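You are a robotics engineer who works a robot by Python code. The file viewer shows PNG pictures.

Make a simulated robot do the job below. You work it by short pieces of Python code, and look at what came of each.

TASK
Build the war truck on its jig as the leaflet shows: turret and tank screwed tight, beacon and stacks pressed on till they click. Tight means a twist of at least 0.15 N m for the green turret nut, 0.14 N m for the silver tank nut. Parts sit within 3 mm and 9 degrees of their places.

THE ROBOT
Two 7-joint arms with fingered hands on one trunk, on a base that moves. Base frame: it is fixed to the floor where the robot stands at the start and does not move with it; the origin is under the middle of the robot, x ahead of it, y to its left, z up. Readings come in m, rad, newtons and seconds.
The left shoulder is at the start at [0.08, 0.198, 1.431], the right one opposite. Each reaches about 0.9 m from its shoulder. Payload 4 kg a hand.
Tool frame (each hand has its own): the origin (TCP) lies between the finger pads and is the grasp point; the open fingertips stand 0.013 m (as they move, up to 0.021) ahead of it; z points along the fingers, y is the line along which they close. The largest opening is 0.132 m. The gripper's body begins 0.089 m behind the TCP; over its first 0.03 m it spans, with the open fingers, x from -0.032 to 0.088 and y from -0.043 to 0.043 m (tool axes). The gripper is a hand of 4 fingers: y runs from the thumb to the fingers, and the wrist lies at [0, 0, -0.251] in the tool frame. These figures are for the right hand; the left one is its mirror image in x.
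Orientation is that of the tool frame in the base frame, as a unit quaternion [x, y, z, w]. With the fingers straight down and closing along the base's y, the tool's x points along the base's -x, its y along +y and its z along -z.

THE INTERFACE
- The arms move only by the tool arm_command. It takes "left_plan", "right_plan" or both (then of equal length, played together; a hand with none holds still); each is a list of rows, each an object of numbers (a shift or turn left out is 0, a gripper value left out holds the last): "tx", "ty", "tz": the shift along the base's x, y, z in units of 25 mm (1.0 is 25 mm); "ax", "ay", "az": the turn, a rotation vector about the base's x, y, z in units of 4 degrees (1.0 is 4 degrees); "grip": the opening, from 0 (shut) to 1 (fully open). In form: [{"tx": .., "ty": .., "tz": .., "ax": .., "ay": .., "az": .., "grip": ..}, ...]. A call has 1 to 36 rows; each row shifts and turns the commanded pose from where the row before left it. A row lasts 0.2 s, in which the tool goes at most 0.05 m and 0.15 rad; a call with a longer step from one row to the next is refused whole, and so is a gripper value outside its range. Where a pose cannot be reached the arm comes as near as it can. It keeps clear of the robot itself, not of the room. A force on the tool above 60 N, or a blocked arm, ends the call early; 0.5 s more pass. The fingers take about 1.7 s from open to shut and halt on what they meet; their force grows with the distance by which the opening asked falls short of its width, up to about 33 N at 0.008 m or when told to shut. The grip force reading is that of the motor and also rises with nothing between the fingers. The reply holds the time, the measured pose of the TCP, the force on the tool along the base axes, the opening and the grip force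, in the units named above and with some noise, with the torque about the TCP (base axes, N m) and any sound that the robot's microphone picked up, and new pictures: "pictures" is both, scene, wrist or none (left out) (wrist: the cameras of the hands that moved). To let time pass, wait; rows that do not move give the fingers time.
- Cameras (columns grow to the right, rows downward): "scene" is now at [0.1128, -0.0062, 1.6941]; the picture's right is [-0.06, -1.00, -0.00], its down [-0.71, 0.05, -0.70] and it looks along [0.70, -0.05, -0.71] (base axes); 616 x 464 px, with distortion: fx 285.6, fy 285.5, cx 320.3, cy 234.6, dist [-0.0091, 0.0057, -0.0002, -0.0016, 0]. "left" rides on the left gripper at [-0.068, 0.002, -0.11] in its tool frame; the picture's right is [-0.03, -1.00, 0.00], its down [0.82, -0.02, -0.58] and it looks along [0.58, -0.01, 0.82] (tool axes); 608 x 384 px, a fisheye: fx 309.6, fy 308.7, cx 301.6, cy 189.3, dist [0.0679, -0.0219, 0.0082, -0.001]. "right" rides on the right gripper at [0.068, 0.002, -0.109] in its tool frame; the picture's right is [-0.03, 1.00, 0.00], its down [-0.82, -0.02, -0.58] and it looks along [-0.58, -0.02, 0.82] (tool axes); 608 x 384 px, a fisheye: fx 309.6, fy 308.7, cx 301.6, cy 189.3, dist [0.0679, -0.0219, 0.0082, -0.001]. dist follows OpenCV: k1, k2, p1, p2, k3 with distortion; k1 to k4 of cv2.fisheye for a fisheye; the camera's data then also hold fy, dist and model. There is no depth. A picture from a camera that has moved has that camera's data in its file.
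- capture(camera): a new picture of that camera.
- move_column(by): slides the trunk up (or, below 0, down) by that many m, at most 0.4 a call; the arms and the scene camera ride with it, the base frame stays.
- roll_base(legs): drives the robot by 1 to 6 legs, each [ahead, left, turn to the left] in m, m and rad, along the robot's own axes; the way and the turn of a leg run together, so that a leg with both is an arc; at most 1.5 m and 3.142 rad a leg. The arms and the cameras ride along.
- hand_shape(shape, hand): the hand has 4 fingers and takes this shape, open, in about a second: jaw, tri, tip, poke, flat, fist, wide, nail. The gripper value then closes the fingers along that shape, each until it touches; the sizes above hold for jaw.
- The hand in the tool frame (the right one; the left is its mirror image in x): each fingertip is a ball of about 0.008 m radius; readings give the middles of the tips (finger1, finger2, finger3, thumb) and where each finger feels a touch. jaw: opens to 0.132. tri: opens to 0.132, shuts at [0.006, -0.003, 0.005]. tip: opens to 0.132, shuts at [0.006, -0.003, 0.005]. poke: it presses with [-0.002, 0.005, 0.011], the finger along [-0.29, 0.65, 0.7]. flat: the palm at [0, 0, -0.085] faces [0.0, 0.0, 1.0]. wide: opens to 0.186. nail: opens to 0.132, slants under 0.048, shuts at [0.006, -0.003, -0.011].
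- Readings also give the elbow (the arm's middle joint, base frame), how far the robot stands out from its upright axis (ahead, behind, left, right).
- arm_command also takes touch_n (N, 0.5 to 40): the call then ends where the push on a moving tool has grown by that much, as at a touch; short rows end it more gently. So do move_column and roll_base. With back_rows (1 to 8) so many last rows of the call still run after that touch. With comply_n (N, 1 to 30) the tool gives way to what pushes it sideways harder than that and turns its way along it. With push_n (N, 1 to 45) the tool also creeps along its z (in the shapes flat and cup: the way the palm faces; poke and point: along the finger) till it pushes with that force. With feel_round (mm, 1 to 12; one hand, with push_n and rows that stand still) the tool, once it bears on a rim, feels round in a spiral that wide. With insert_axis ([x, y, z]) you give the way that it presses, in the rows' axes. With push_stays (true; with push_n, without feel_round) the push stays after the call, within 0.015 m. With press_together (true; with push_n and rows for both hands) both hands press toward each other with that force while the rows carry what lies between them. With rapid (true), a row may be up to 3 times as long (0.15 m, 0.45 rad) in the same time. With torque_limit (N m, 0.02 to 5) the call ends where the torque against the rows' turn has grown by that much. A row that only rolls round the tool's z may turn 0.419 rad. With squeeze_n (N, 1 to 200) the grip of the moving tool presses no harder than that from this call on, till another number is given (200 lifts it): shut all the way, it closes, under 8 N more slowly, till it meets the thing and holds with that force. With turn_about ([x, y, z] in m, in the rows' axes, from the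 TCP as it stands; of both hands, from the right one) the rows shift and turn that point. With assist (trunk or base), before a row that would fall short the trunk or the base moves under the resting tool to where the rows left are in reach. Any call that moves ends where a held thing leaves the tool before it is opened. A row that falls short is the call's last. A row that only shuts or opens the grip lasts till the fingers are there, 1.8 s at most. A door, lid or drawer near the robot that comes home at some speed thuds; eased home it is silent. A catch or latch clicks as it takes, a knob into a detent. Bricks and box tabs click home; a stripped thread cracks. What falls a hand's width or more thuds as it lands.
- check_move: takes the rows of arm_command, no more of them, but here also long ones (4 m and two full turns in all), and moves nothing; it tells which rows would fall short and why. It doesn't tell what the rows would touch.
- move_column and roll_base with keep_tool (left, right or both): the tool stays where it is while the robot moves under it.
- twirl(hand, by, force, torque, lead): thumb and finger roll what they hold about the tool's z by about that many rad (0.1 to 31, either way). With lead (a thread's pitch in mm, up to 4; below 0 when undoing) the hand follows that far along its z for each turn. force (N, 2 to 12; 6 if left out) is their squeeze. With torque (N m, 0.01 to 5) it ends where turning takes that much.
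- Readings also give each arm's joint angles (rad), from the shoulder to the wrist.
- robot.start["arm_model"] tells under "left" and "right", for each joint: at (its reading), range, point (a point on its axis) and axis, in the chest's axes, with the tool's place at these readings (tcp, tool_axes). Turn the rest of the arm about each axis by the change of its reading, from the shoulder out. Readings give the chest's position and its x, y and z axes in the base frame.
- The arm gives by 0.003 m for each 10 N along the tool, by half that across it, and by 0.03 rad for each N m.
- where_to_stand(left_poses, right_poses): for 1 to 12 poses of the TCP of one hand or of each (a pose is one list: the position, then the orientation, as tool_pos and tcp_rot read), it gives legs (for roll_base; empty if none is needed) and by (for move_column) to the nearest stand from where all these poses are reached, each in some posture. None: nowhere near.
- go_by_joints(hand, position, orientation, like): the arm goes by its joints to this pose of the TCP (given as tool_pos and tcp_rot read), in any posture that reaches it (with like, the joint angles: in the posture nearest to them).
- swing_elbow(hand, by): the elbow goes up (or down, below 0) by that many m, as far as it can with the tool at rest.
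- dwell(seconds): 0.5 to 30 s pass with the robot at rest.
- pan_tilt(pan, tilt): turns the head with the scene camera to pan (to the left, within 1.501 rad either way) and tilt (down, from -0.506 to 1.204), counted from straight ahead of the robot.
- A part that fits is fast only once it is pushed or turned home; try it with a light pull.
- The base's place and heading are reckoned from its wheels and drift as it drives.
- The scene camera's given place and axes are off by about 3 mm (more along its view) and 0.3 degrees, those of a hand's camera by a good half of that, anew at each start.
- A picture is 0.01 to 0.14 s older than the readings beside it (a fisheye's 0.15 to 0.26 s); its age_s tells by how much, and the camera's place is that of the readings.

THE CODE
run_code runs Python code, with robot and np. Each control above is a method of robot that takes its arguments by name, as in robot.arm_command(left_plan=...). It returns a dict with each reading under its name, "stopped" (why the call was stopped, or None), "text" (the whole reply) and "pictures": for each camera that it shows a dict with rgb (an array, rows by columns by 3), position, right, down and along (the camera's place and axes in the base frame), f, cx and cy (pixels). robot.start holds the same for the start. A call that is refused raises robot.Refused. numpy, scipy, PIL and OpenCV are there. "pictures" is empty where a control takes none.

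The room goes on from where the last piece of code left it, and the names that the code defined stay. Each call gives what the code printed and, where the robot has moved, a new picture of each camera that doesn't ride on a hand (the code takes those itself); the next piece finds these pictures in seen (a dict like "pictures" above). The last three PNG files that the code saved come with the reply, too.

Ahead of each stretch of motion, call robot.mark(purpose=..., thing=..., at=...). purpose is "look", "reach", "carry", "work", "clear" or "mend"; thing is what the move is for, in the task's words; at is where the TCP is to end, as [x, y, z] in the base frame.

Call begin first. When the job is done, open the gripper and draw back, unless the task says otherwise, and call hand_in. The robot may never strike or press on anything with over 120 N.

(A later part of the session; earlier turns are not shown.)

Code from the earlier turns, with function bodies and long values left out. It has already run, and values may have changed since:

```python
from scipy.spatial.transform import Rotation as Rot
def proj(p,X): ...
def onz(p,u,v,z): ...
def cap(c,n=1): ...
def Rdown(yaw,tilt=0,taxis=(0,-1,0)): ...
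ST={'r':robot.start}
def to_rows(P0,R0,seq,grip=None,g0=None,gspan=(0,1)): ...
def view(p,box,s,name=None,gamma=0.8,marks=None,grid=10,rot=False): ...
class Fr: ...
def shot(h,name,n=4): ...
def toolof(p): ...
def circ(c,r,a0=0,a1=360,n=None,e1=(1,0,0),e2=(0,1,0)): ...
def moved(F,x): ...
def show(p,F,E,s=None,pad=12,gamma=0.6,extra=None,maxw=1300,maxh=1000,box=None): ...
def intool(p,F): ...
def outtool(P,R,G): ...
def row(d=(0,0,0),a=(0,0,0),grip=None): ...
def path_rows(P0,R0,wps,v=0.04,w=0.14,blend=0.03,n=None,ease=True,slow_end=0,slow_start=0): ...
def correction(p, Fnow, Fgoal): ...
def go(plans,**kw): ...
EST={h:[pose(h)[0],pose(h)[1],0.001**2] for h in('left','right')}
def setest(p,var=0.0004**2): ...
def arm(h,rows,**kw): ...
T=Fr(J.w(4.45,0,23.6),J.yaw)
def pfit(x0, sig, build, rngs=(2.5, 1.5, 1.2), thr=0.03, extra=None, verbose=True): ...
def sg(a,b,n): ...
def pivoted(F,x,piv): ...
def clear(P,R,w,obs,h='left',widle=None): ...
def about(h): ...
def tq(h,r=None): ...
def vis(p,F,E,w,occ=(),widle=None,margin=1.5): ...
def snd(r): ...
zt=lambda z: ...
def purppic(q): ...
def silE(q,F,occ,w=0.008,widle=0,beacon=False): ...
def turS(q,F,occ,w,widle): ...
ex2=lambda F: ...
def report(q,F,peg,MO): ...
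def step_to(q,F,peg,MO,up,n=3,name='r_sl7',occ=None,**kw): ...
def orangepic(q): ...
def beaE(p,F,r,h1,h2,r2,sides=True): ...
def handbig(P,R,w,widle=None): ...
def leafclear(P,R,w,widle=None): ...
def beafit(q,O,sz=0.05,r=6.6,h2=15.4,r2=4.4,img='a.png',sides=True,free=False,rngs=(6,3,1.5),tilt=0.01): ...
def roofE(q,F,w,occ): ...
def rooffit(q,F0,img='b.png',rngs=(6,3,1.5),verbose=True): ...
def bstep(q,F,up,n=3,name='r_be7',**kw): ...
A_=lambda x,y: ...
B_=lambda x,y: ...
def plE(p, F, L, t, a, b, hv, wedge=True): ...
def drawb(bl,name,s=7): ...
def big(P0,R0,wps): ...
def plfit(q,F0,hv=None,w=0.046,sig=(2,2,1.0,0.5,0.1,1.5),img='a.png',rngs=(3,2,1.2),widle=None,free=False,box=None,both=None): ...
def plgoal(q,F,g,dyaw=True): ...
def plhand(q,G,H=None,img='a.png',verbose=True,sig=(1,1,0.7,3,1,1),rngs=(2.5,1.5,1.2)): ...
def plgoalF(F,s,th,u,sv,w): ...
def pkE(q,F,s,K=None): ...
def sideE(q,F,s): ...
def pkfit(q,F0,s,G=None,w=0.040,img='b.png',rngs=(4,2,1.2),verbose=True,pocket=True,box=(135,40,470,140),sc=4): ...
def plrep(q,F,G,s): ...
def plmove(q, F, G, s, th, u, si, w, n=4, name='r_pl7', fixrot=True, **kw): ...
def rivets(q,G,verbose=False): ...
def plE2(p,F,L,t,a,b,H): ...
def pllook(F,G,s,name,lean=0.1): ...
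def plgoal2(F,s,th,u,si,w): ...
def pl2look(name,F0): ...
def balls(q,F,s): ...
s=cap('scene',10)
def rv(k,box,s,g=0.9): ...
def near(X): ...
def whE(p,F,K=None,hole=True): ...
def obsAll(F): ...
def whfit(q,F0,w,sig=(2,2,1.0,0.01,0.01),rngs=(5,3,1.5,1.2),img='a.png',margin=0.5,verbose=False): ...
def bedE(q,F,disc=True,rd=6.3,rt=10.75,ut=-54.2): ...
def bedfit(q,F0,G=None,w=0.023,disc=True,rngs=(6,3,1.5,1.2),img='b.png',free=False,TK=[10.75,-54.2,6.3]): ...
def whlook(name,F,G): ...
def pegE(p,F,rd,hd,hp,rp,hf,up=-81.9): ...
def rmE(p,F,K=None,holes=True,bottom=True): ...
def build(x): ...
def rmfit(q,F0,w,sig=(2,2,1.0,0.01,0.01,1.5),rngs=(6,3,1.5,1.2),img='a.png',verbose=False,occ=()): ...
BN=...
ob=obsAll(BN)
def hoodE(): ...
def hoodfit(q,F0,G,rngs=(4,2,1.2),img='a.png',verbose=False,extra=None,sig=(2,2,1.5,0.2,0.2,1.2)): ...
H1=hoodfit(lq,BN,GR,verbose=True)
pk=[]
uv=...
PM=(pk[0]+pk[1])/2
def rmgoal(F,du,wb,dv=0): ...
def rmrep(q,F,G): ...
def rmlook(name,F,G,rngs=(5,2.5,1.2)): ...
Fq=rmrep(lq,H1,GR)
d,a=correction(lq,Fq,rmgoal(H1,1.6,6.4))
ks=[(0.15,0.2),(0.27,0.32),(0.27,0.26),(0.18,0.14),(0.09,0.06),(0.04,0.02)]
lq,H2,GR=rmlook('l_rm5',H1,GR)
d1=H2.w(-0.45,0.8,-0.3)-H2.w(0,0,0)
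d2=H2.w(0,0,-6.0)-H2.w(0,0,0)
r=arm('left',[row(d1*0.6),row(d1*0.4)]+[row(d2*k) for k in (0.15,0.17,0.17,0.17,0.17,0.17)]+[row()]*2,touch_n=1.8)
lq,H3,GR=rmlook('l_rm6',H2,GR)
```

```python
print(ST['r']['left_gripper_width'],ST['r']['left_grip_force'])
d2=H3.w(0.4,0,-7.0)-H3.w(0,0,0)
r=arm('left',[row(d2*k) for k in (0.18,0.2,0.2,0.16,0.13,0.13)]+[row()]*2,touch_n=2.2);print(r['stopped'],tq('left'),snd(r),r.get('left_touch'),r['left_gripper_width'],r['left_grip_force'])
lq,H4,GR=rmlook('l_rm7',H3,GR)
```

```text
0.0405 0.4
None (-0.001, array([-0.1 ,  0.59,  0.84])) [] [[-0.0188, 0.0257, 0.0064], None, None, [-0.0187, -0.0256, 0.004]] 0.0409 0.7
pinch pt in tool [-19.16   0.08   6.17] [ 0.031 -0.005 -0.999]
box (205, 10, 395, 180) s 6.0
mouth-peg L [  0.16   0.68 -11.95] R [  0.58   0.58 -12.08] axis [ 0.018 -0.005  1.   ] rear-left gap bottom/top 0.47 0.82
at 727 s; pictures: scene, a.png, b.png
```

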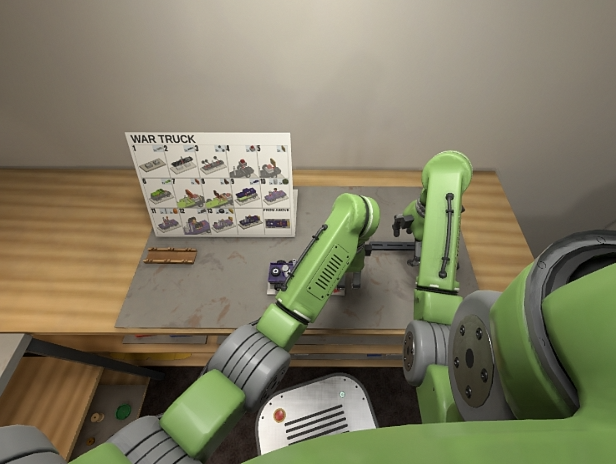

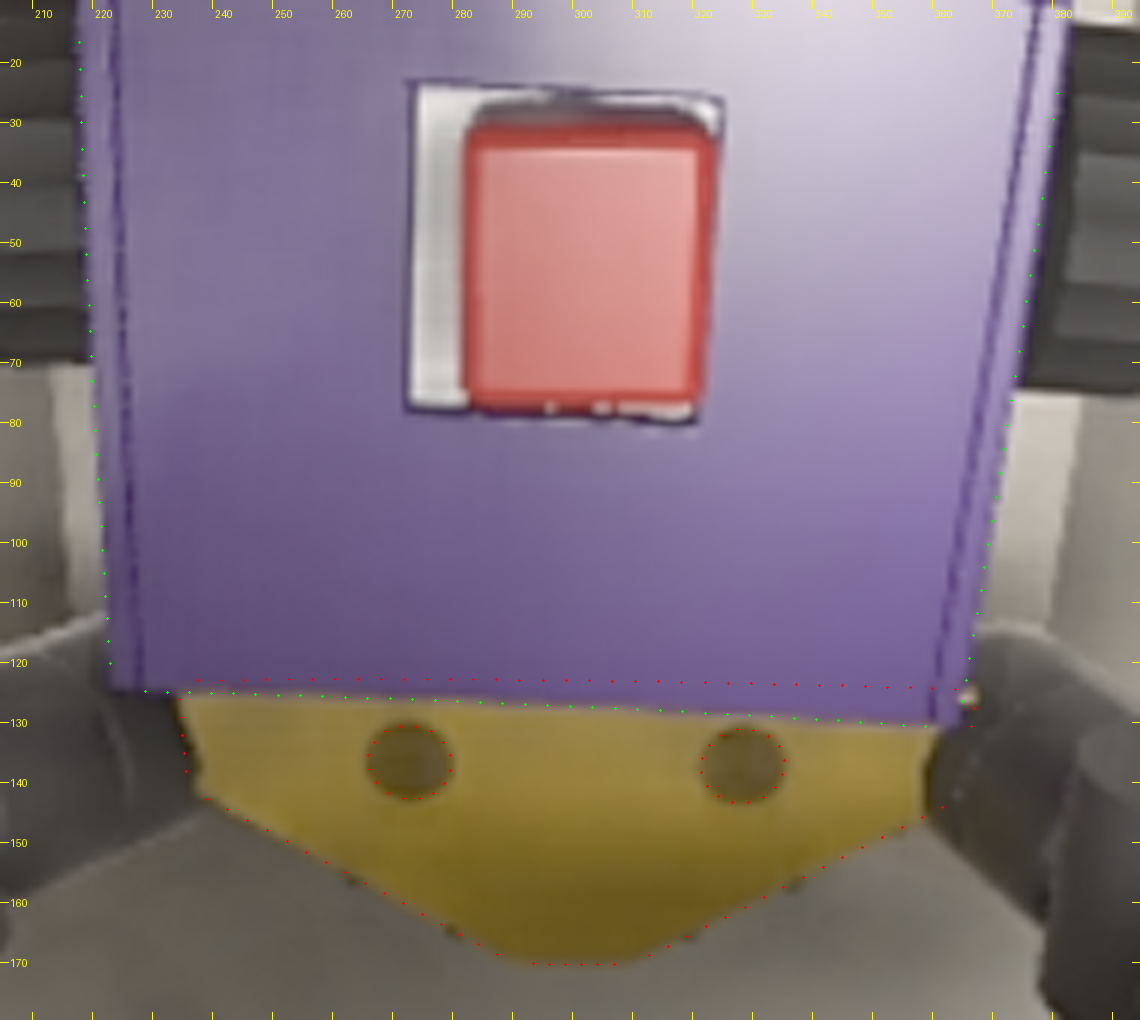

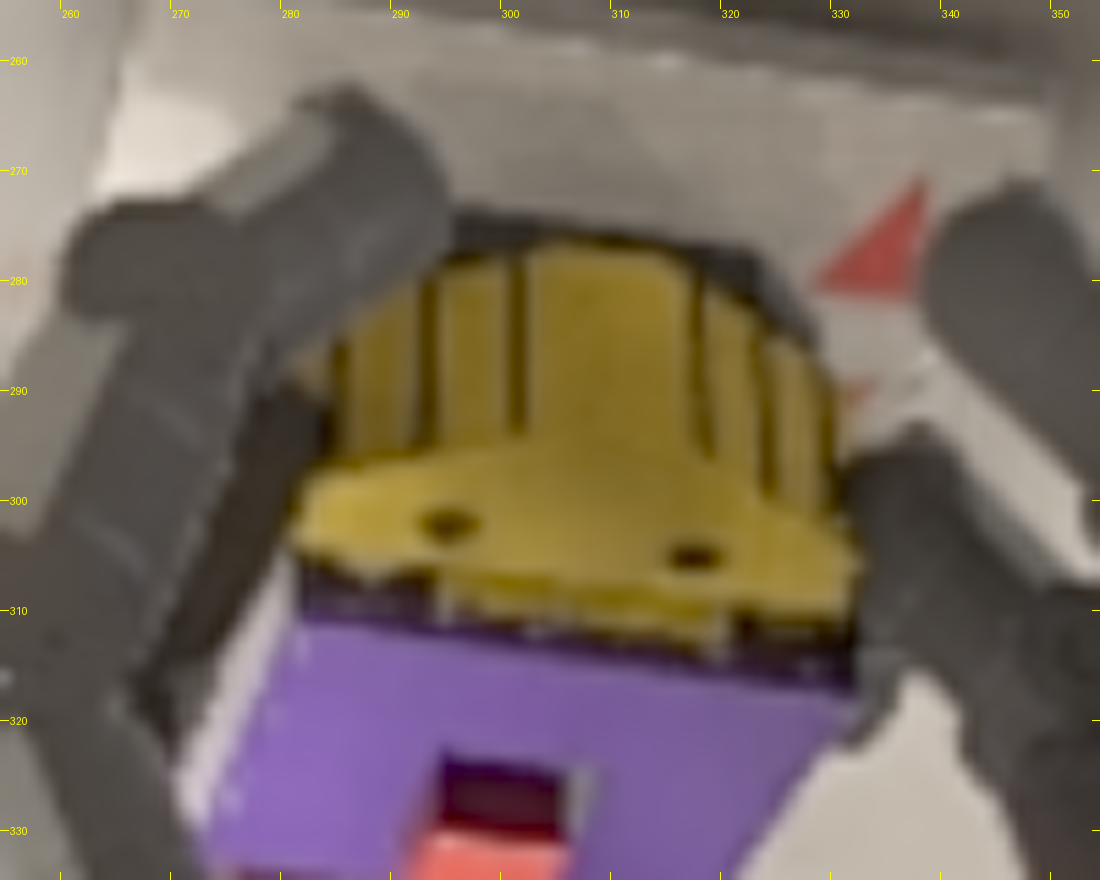

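```python
setest(lq);P,R,_=EST['left']
Pup=P+[0.0,-0.012,0.075]
robot.mark(purpose='clear',thing='ram',at=list(map(float,Pup)))
r=arm('left',[row(grip=0.062/0.132),row()]);print(r['stopped'],tq('left'),snd(r),r.get('left_touch'),r['left_gripper_width'])
assert r['left_gripper_width']>0.059
seq=path_rows(P,R,[(P+[0,-0.004,0.03],R),(Pup,R)],v=0.03,slow_start=0.03)
r=go({'left':to_rows(P,R,seq)+[row()]*2});print(r['stopped'],tq('left'),snd(r),r.get('left_touch'))
lq=shot('left','l_fin1',14);rq=shot('right','r_fin1',14)
Fend=Fr(T.w(84.2,0,19.7),R=T.R)
Fr_,G_=rmfit(rq,Fend,0.07,sig=(1,1,2,1,1,1.5),rngs=(2.5,1.5,1.2),img='b.png',verbose=True);print('ram in T (right cam)',T.l(Fr_.O),Fr_.yaw-T.yaw,(T.R.T@Fr_.R[:,2]).round(3))
view(lq,(0,0,608,384),2,'a.png',0.7,grid=50)
```

```text
None (-0.033, array([-0.14, -0.12,  0.59])) [] None 0.0621
None (-0.01, array([-0.53, -0.09, -0.1 ])) [] None
x [ 0.32  0.57  0.05 -0.05  0.17  1.12] 
sd [0.67 0.22 0.5  0.5  0.47 0.77] ['157/157 med 0.17']
box (253, 252, 358, 335) s 6.0
ram pinch pt in tool [-187.65    0.81   64.1 ] u [0.969 0.247 0.007] w [ 0.007  0.    -1.   ] base [ 0.6208 -0.2083  0.8655] -86.7
ram in T (right cam) [84.5233  0.5651 19.751 ] 1.1200982259897359 [0.003 0.001 1.   ]
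at 730 s; pictures: scene, b.png, a.png
```

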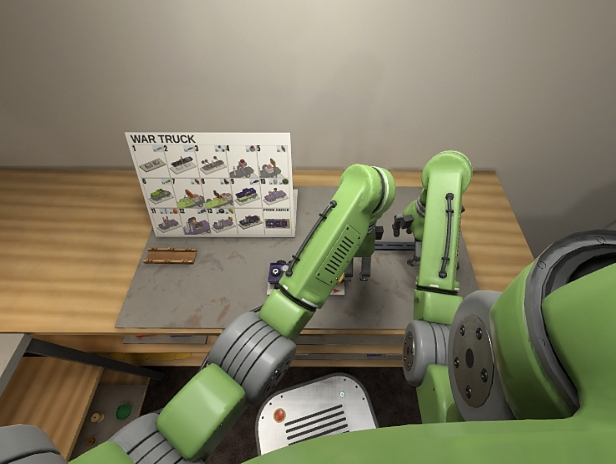

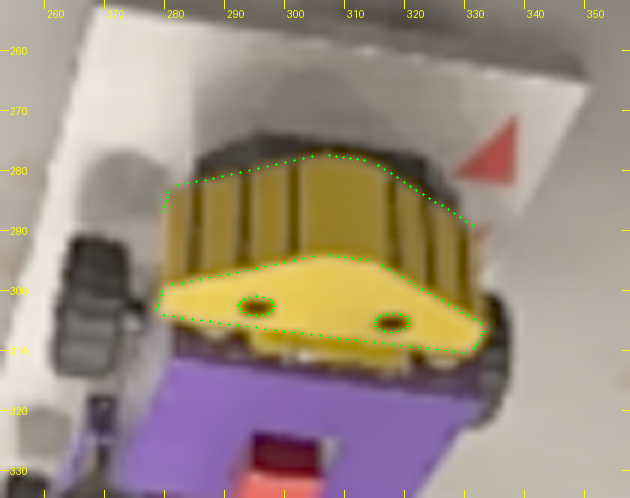

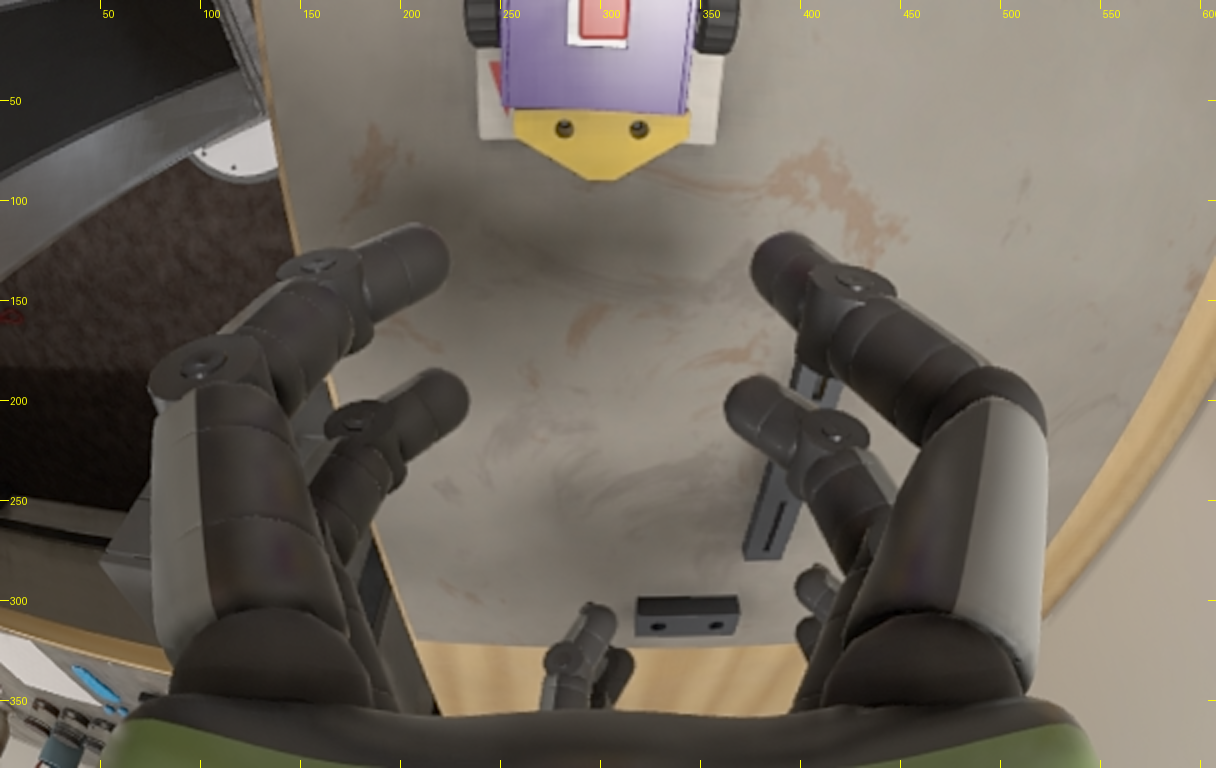

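```python
setest(lq);P,R,_=EST['left']
Pk=np.array([0.555,0.085,0.965]);Rk=Rdown(75)
seq=path_rows(P,R,[(np.array([0.585,-0.21,0.985]),Rdown(89)),(np.array([0.55,-0.06,0.99]),Rdown(82)),(Pk,Rk)],v=0.04,blend=0.04)
dense=path_rows(P,R,[(np.array([0.585,-0.21,0.985]),Rdown(89)),(np.array([0.55,-0.06,0.99]),Rdown(82)),(Pk,Rk)],v=0.01,blend=0.04)
mn=sorted([min(clear(Pp,Rp,0.1,ob,'left').items(),key=lambda a:a[1]) for Pp,Rp in dense],key=lambda a:a[1]);print(mn[:3],leafclear(Pk,Rk,0.1));assert mn[0][1]>30
robot.mark(purpose='clear',thing='war truck',at=list(map(float,Pk)))
r=go({'left':to_rows(P,R,seq,0.10/0.132,gspan=(0.2,1))+[row()]*2});print(r['stopped'],tq('left'),snd(r),r['left_gripper_width'],r['right_gripper_width'])
lq=shot('left','l_fin2',14);rq=shot('right','r_fin2',14);s=cap('scene',14)
view(s,(255,245,360,305),12,'a.png',0.8)
uv=proj(lq,BN.w(np.array([[-100,0,0],[100,0,0],[0,0,70]])));print(uv)
view(lq,(0,0,608,384),2,'b.png',0.7,grid=50)
view(rq,(235,240,375,360),8,'c.png',0.7)
```

```text
[('beacon', 50.8), ('beacon', 51.0), ('beacon', 51.1)] (np.float64(176.8), np.float64(135.0), np.float64(139.2))
CHECK: left hand would fall short: row 5, 6 (row 5: joint 3, 6 at its end (1 is at the shoulder); short by 0.013 m and 0.017 rad; another posture of the arm reaches the last pose; with assist the robot looks for a place from which the rows are in reach)
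Traceback (most recent call last):
  File "code379", line 7, in <module>
    r=go({'left':to_rows(P,R,seq,0.10/0.132,gspan=(0.2,1))+[row()]*2});print(r['stopped'],tq('left'),snd(r),r['left_gripper_width'],r['right_gripper_width'])
  File "code39", line 4, in go
    if 'every row is in reach' not in t: raise RuntimeError('not in reach')
                                         ^^^^^^^^^^^^^^^^^^^^^^^^^^^^^^^^^^
RuntimeError: not in reach
at 730 s; pictures: scene
```

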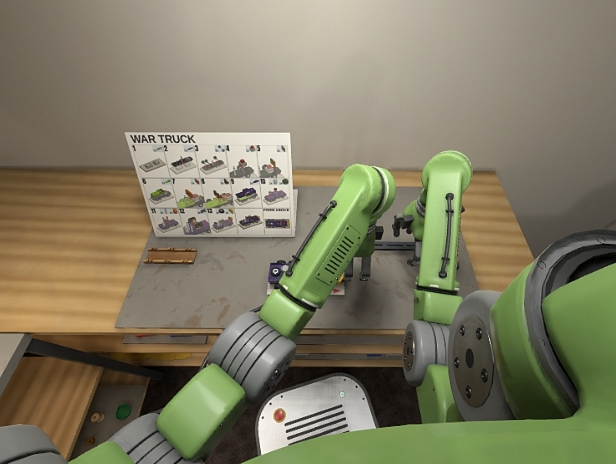

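```python
Pk=np.array([0.545,0.105,0.945]);Rk=Rdown(68)
wps=[(np.array([0.555,-0.215,0.955]),Rdown(86)),(np.array([0.53,-0.08,0.955]),Rdown(72)),(Pk,Rk)]
seq=path_rows(P,R,wps,v=0.04,blend=0.04);dense=path_rows(P,R,wps,v=0.01,blend=0.04)
mn=sorted([min(clear(Pp,Rp,0.065 if i<len(dense)*0.7 else 0.1,ob,'left').items(),key=lambda a:a[1]) for i,(Pp,Rp) in enumerate(dense)],key=lambda a:a[1]);print(mn[:3],leafclear(Pk,Rk,0.1));assert mn[0][1]>25
robot.mark(purpose='clear',thing='war truck',at=list(map(float,Pk)))
r=go({'left':to_rows(P,R,seq,0.10/0.132,gspan=(0.7,1))+[row()]*2});print(r['stopped'],tq('left'),snd(r),r['left_gripper_width'],r['right_gripper_width'])
lq=shot('left','l_fin2',14);rq=shot('right','r_fin2',14);s=cap('scene',14)
view(s,(255,245,360,305),12,'a.png',0.8)
uv=proj(lq,BN.w(np.array([[-100,0,0],[100,0,0],[0,0,70]])));print(uv)
view(lq,(0,0,608,384),2,'b.png',0.7,grid=50)
view(rq,(235,240,375,360),8,'c.png',0.7)
```

```text
[('beacon', 28.5), ('beacon', 29.1), ('beacon', 29.5)] (np.float64(176.9), np.float64(115.0), np.float64(119.2))
None (0.031, array([ 0.1 ,  0.05, -0.4 ])) [] 0.0979 0.0695
[[429.2649 211.2757]
 [441.2417 318.3556]
 [457.5334 331.6357]]
at 734 s; pictures: scene, a.png, b.png, c.png
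```

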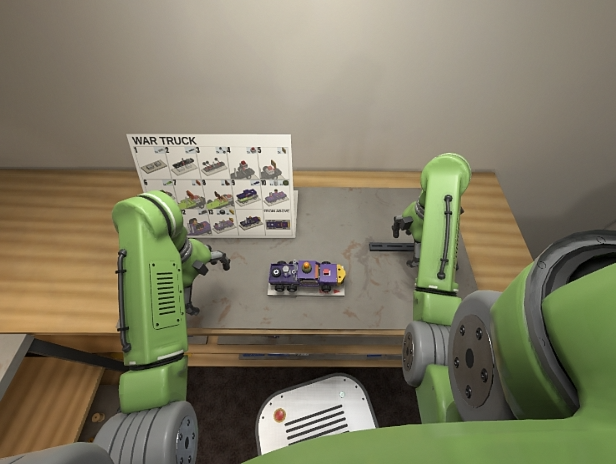

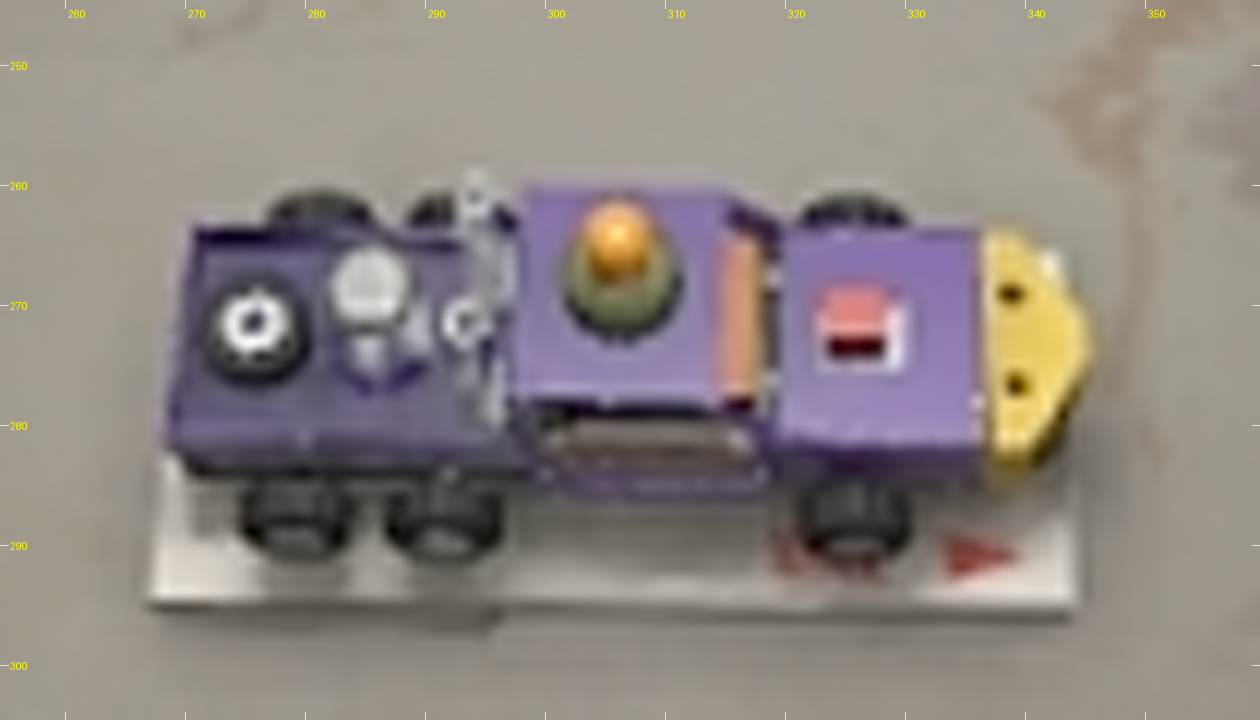

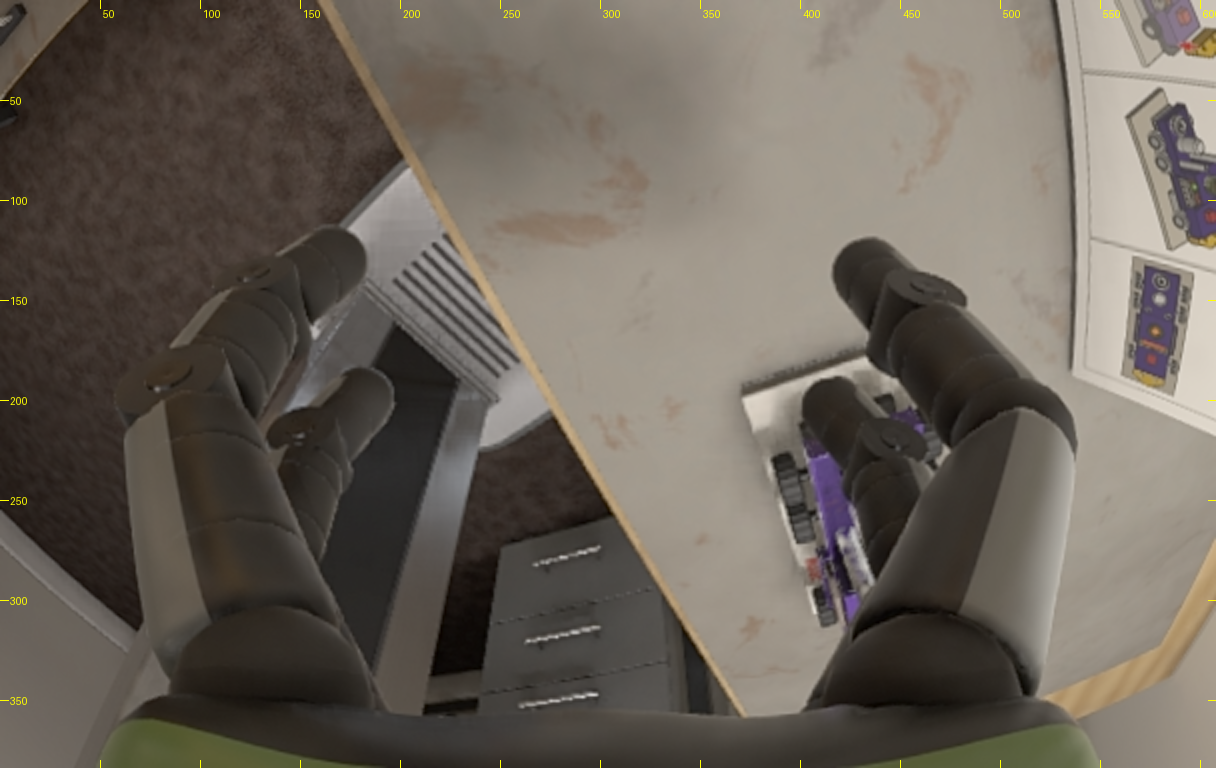

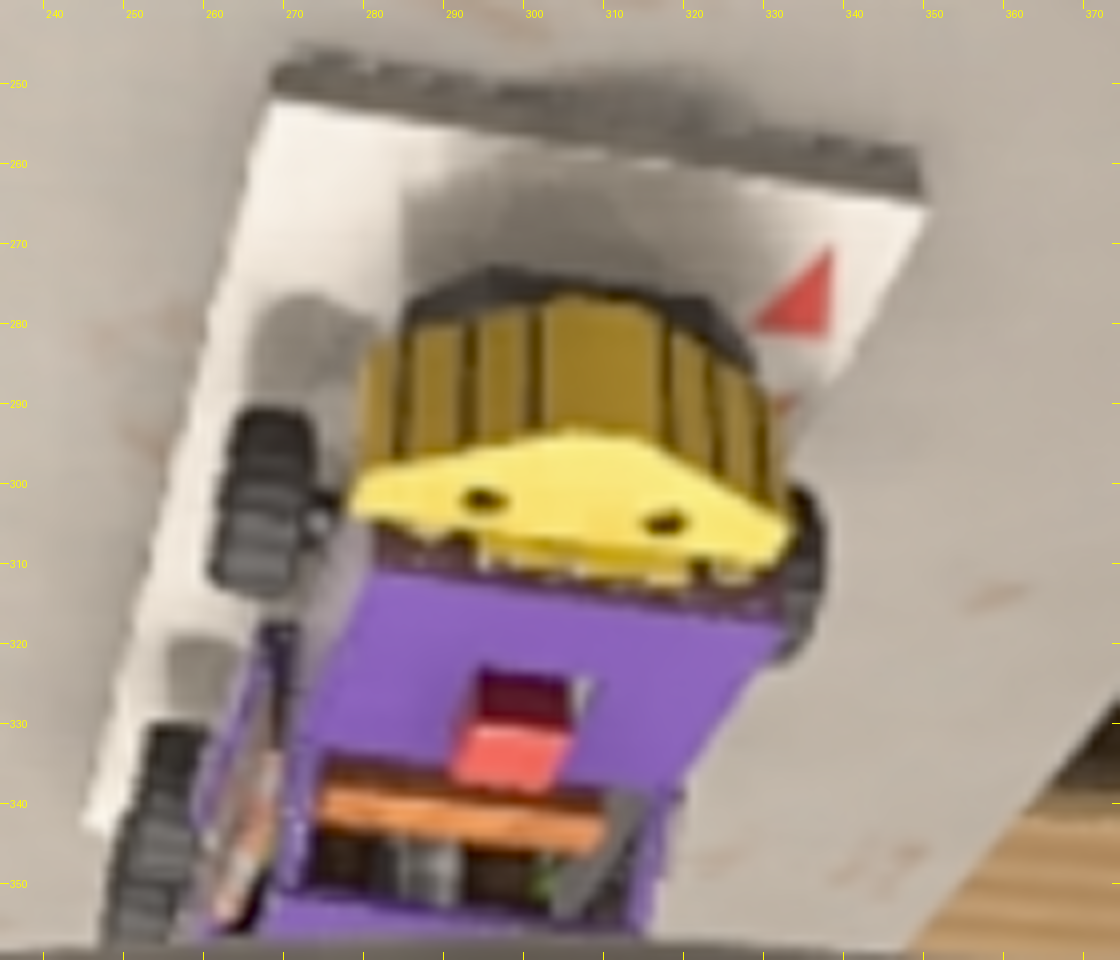

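```python
Hm=Fr(np.array([0.6164,-0.1243,0.8541]),R=Rot.from_euler('z',-89.3,degrees=True).as_matrix())
def plout(s_): return Hm.w(np.array([[4.7+u,s_*27.9,w+0.8] for u,w in((22,8),(22,17.8),(15.35,26.7),(-15.35,26.7),(-22,17.8),(-22,8))]))
mk=[(plout(1),(0,255,0),1),(plout(-1),(0,255,0),1),(Hm.w(np.array([[77.1,25.87,19],[77.1,-25.87,19],[21.7,24.8,37.2],[21.7,-24.8,37.2]])),(255,0,0))]
view(rq,(245,300,300,362),16,'a.png',0.7,marks=mk)
mk2=mk+[(Hm.w(np.array([[-32,15,54],[-32,-15,54],[0,0,65.5],[-54.2,0,38],[-81.9,0,17.5]])),(255,0,0))]
view(s,(255,245,360,305),12,'b.png',0.8,marks=mk2)
view(s,(105,120,490,340),3.5,'c.png',0.8,grid=0)
print(ST['r']['text'])
```

```text
time: 734.2
left_tool_pos: [0.5437, 0.1039, 0.9426]
left_tcp_rot: [-0.558, 0.83, 0.001, -0.001]
left_wrist_force: [0.4, 0.7, 0.1]
left_mean force: [0.1, 0.05, -0.4]
left_moment: [0.03, 0.0, 0.03]
left_gripper_width: 0.0979
left_grip_force: 0.0
left_shape: jaw
left_fingertips: [[-0.0186, 0.0583, 0.0051], [0.018, 0.0583, 0.0052], [0.0178, -0.0574, 0.005], [-0.0182, -0.0578, 0.0055]]
left_joint angles: [-0.103, -0.742, 1.67, 1.028, 2.108, 2.562, -1.637]
left_elbow: [0.2532, 0.0384, 1.1127]
right_tool_pos: [0.6768, -0.3838, 0.9246]
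right_tcp_rot: [0.807, -0.591, 0.003, 0.001]
right_wrist_force: [0.4, -0.5, 0.7]
right_mean force: [-0.13, 0.03, 0.04]
right_moment: [0.01, -0.02, 0.0]
right_gripper_width: 0.0695
right_grip_force: 0.0
right_shape: jaw
right_fingertips: [[0.0177, 0.0432, 0.005], [-0.0181, 0.0417, 0.0055], [-0.0175, -0.0424, 0.005], [0.0179, -0.0436, 0.0063]]
right_joint angles: [0.435, -0.609, 1.4, 1.216, 1.126, -2.679, -2.436]
right_elbow: [0.3845, -0.3466, 1.0819]
left joints allow a turn about the tool's z of: [1.222, -4.887]
trunk travel left (down, up): [-0.722, 0.118]
robot x, y, heading: [0.1976, -0.1812, 0.314]
stands out: [0.494, 0.275, 0.275, 0.437]
chest position: [0.1998, -0.1823, 1.3109]
chest axes: [[0.9492, 0.3147, -0.0013], [-0.3147, 0.9492, 0.0003], [0.0013, 0.0001, 1.0]]
head pan, tilt: [-0.281, 1.0]
stops so far: 1
at 734 s; pictures: a.png, b.png, c.png
```

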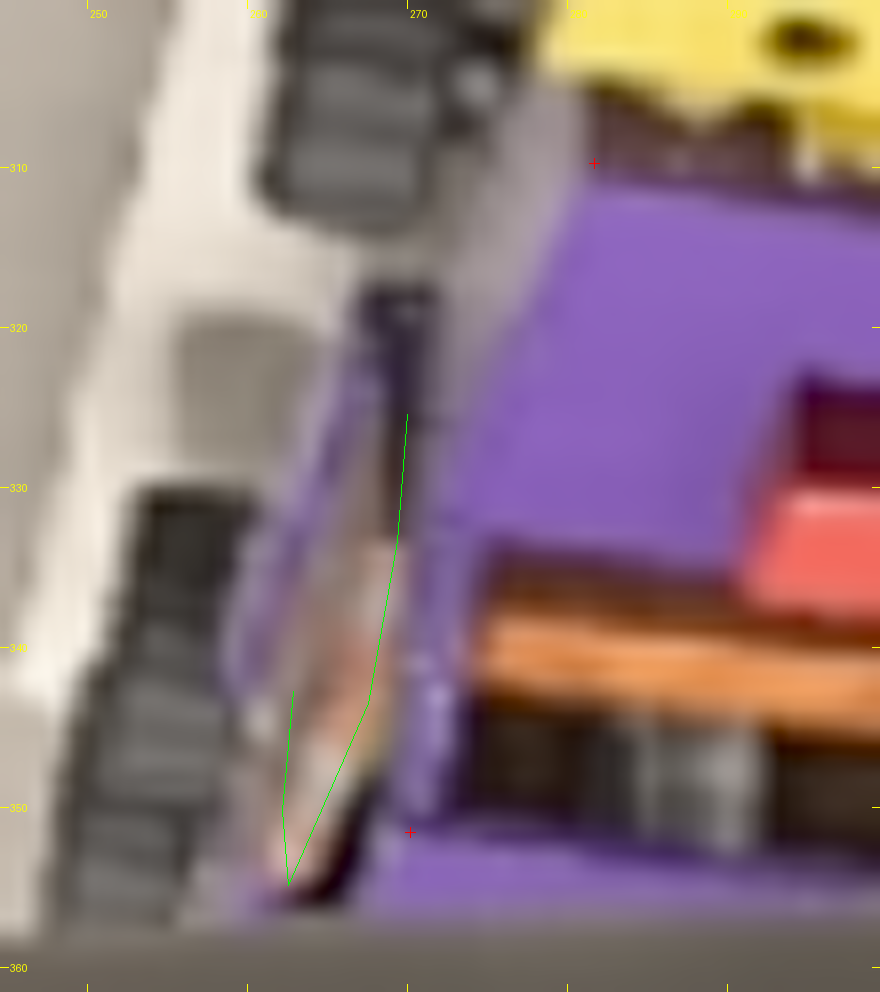

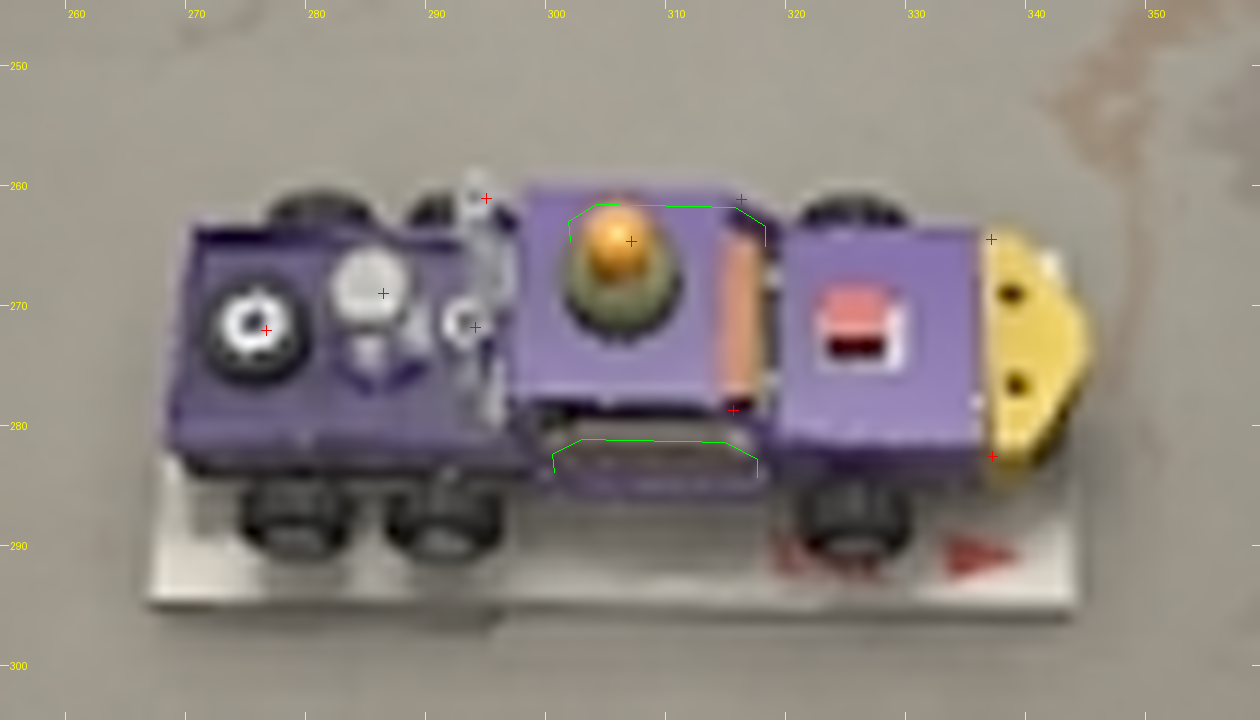

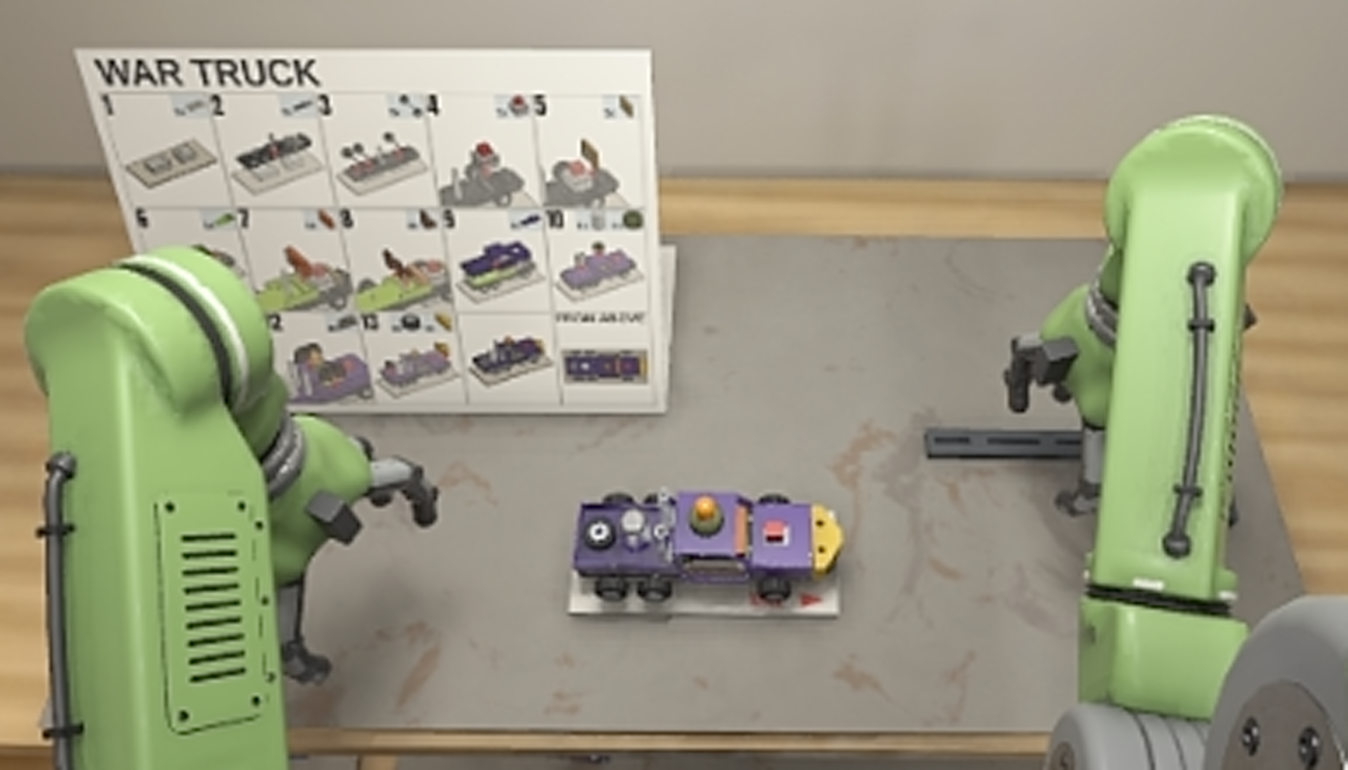

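Request:
hand_in()

```text
Handed in.
```

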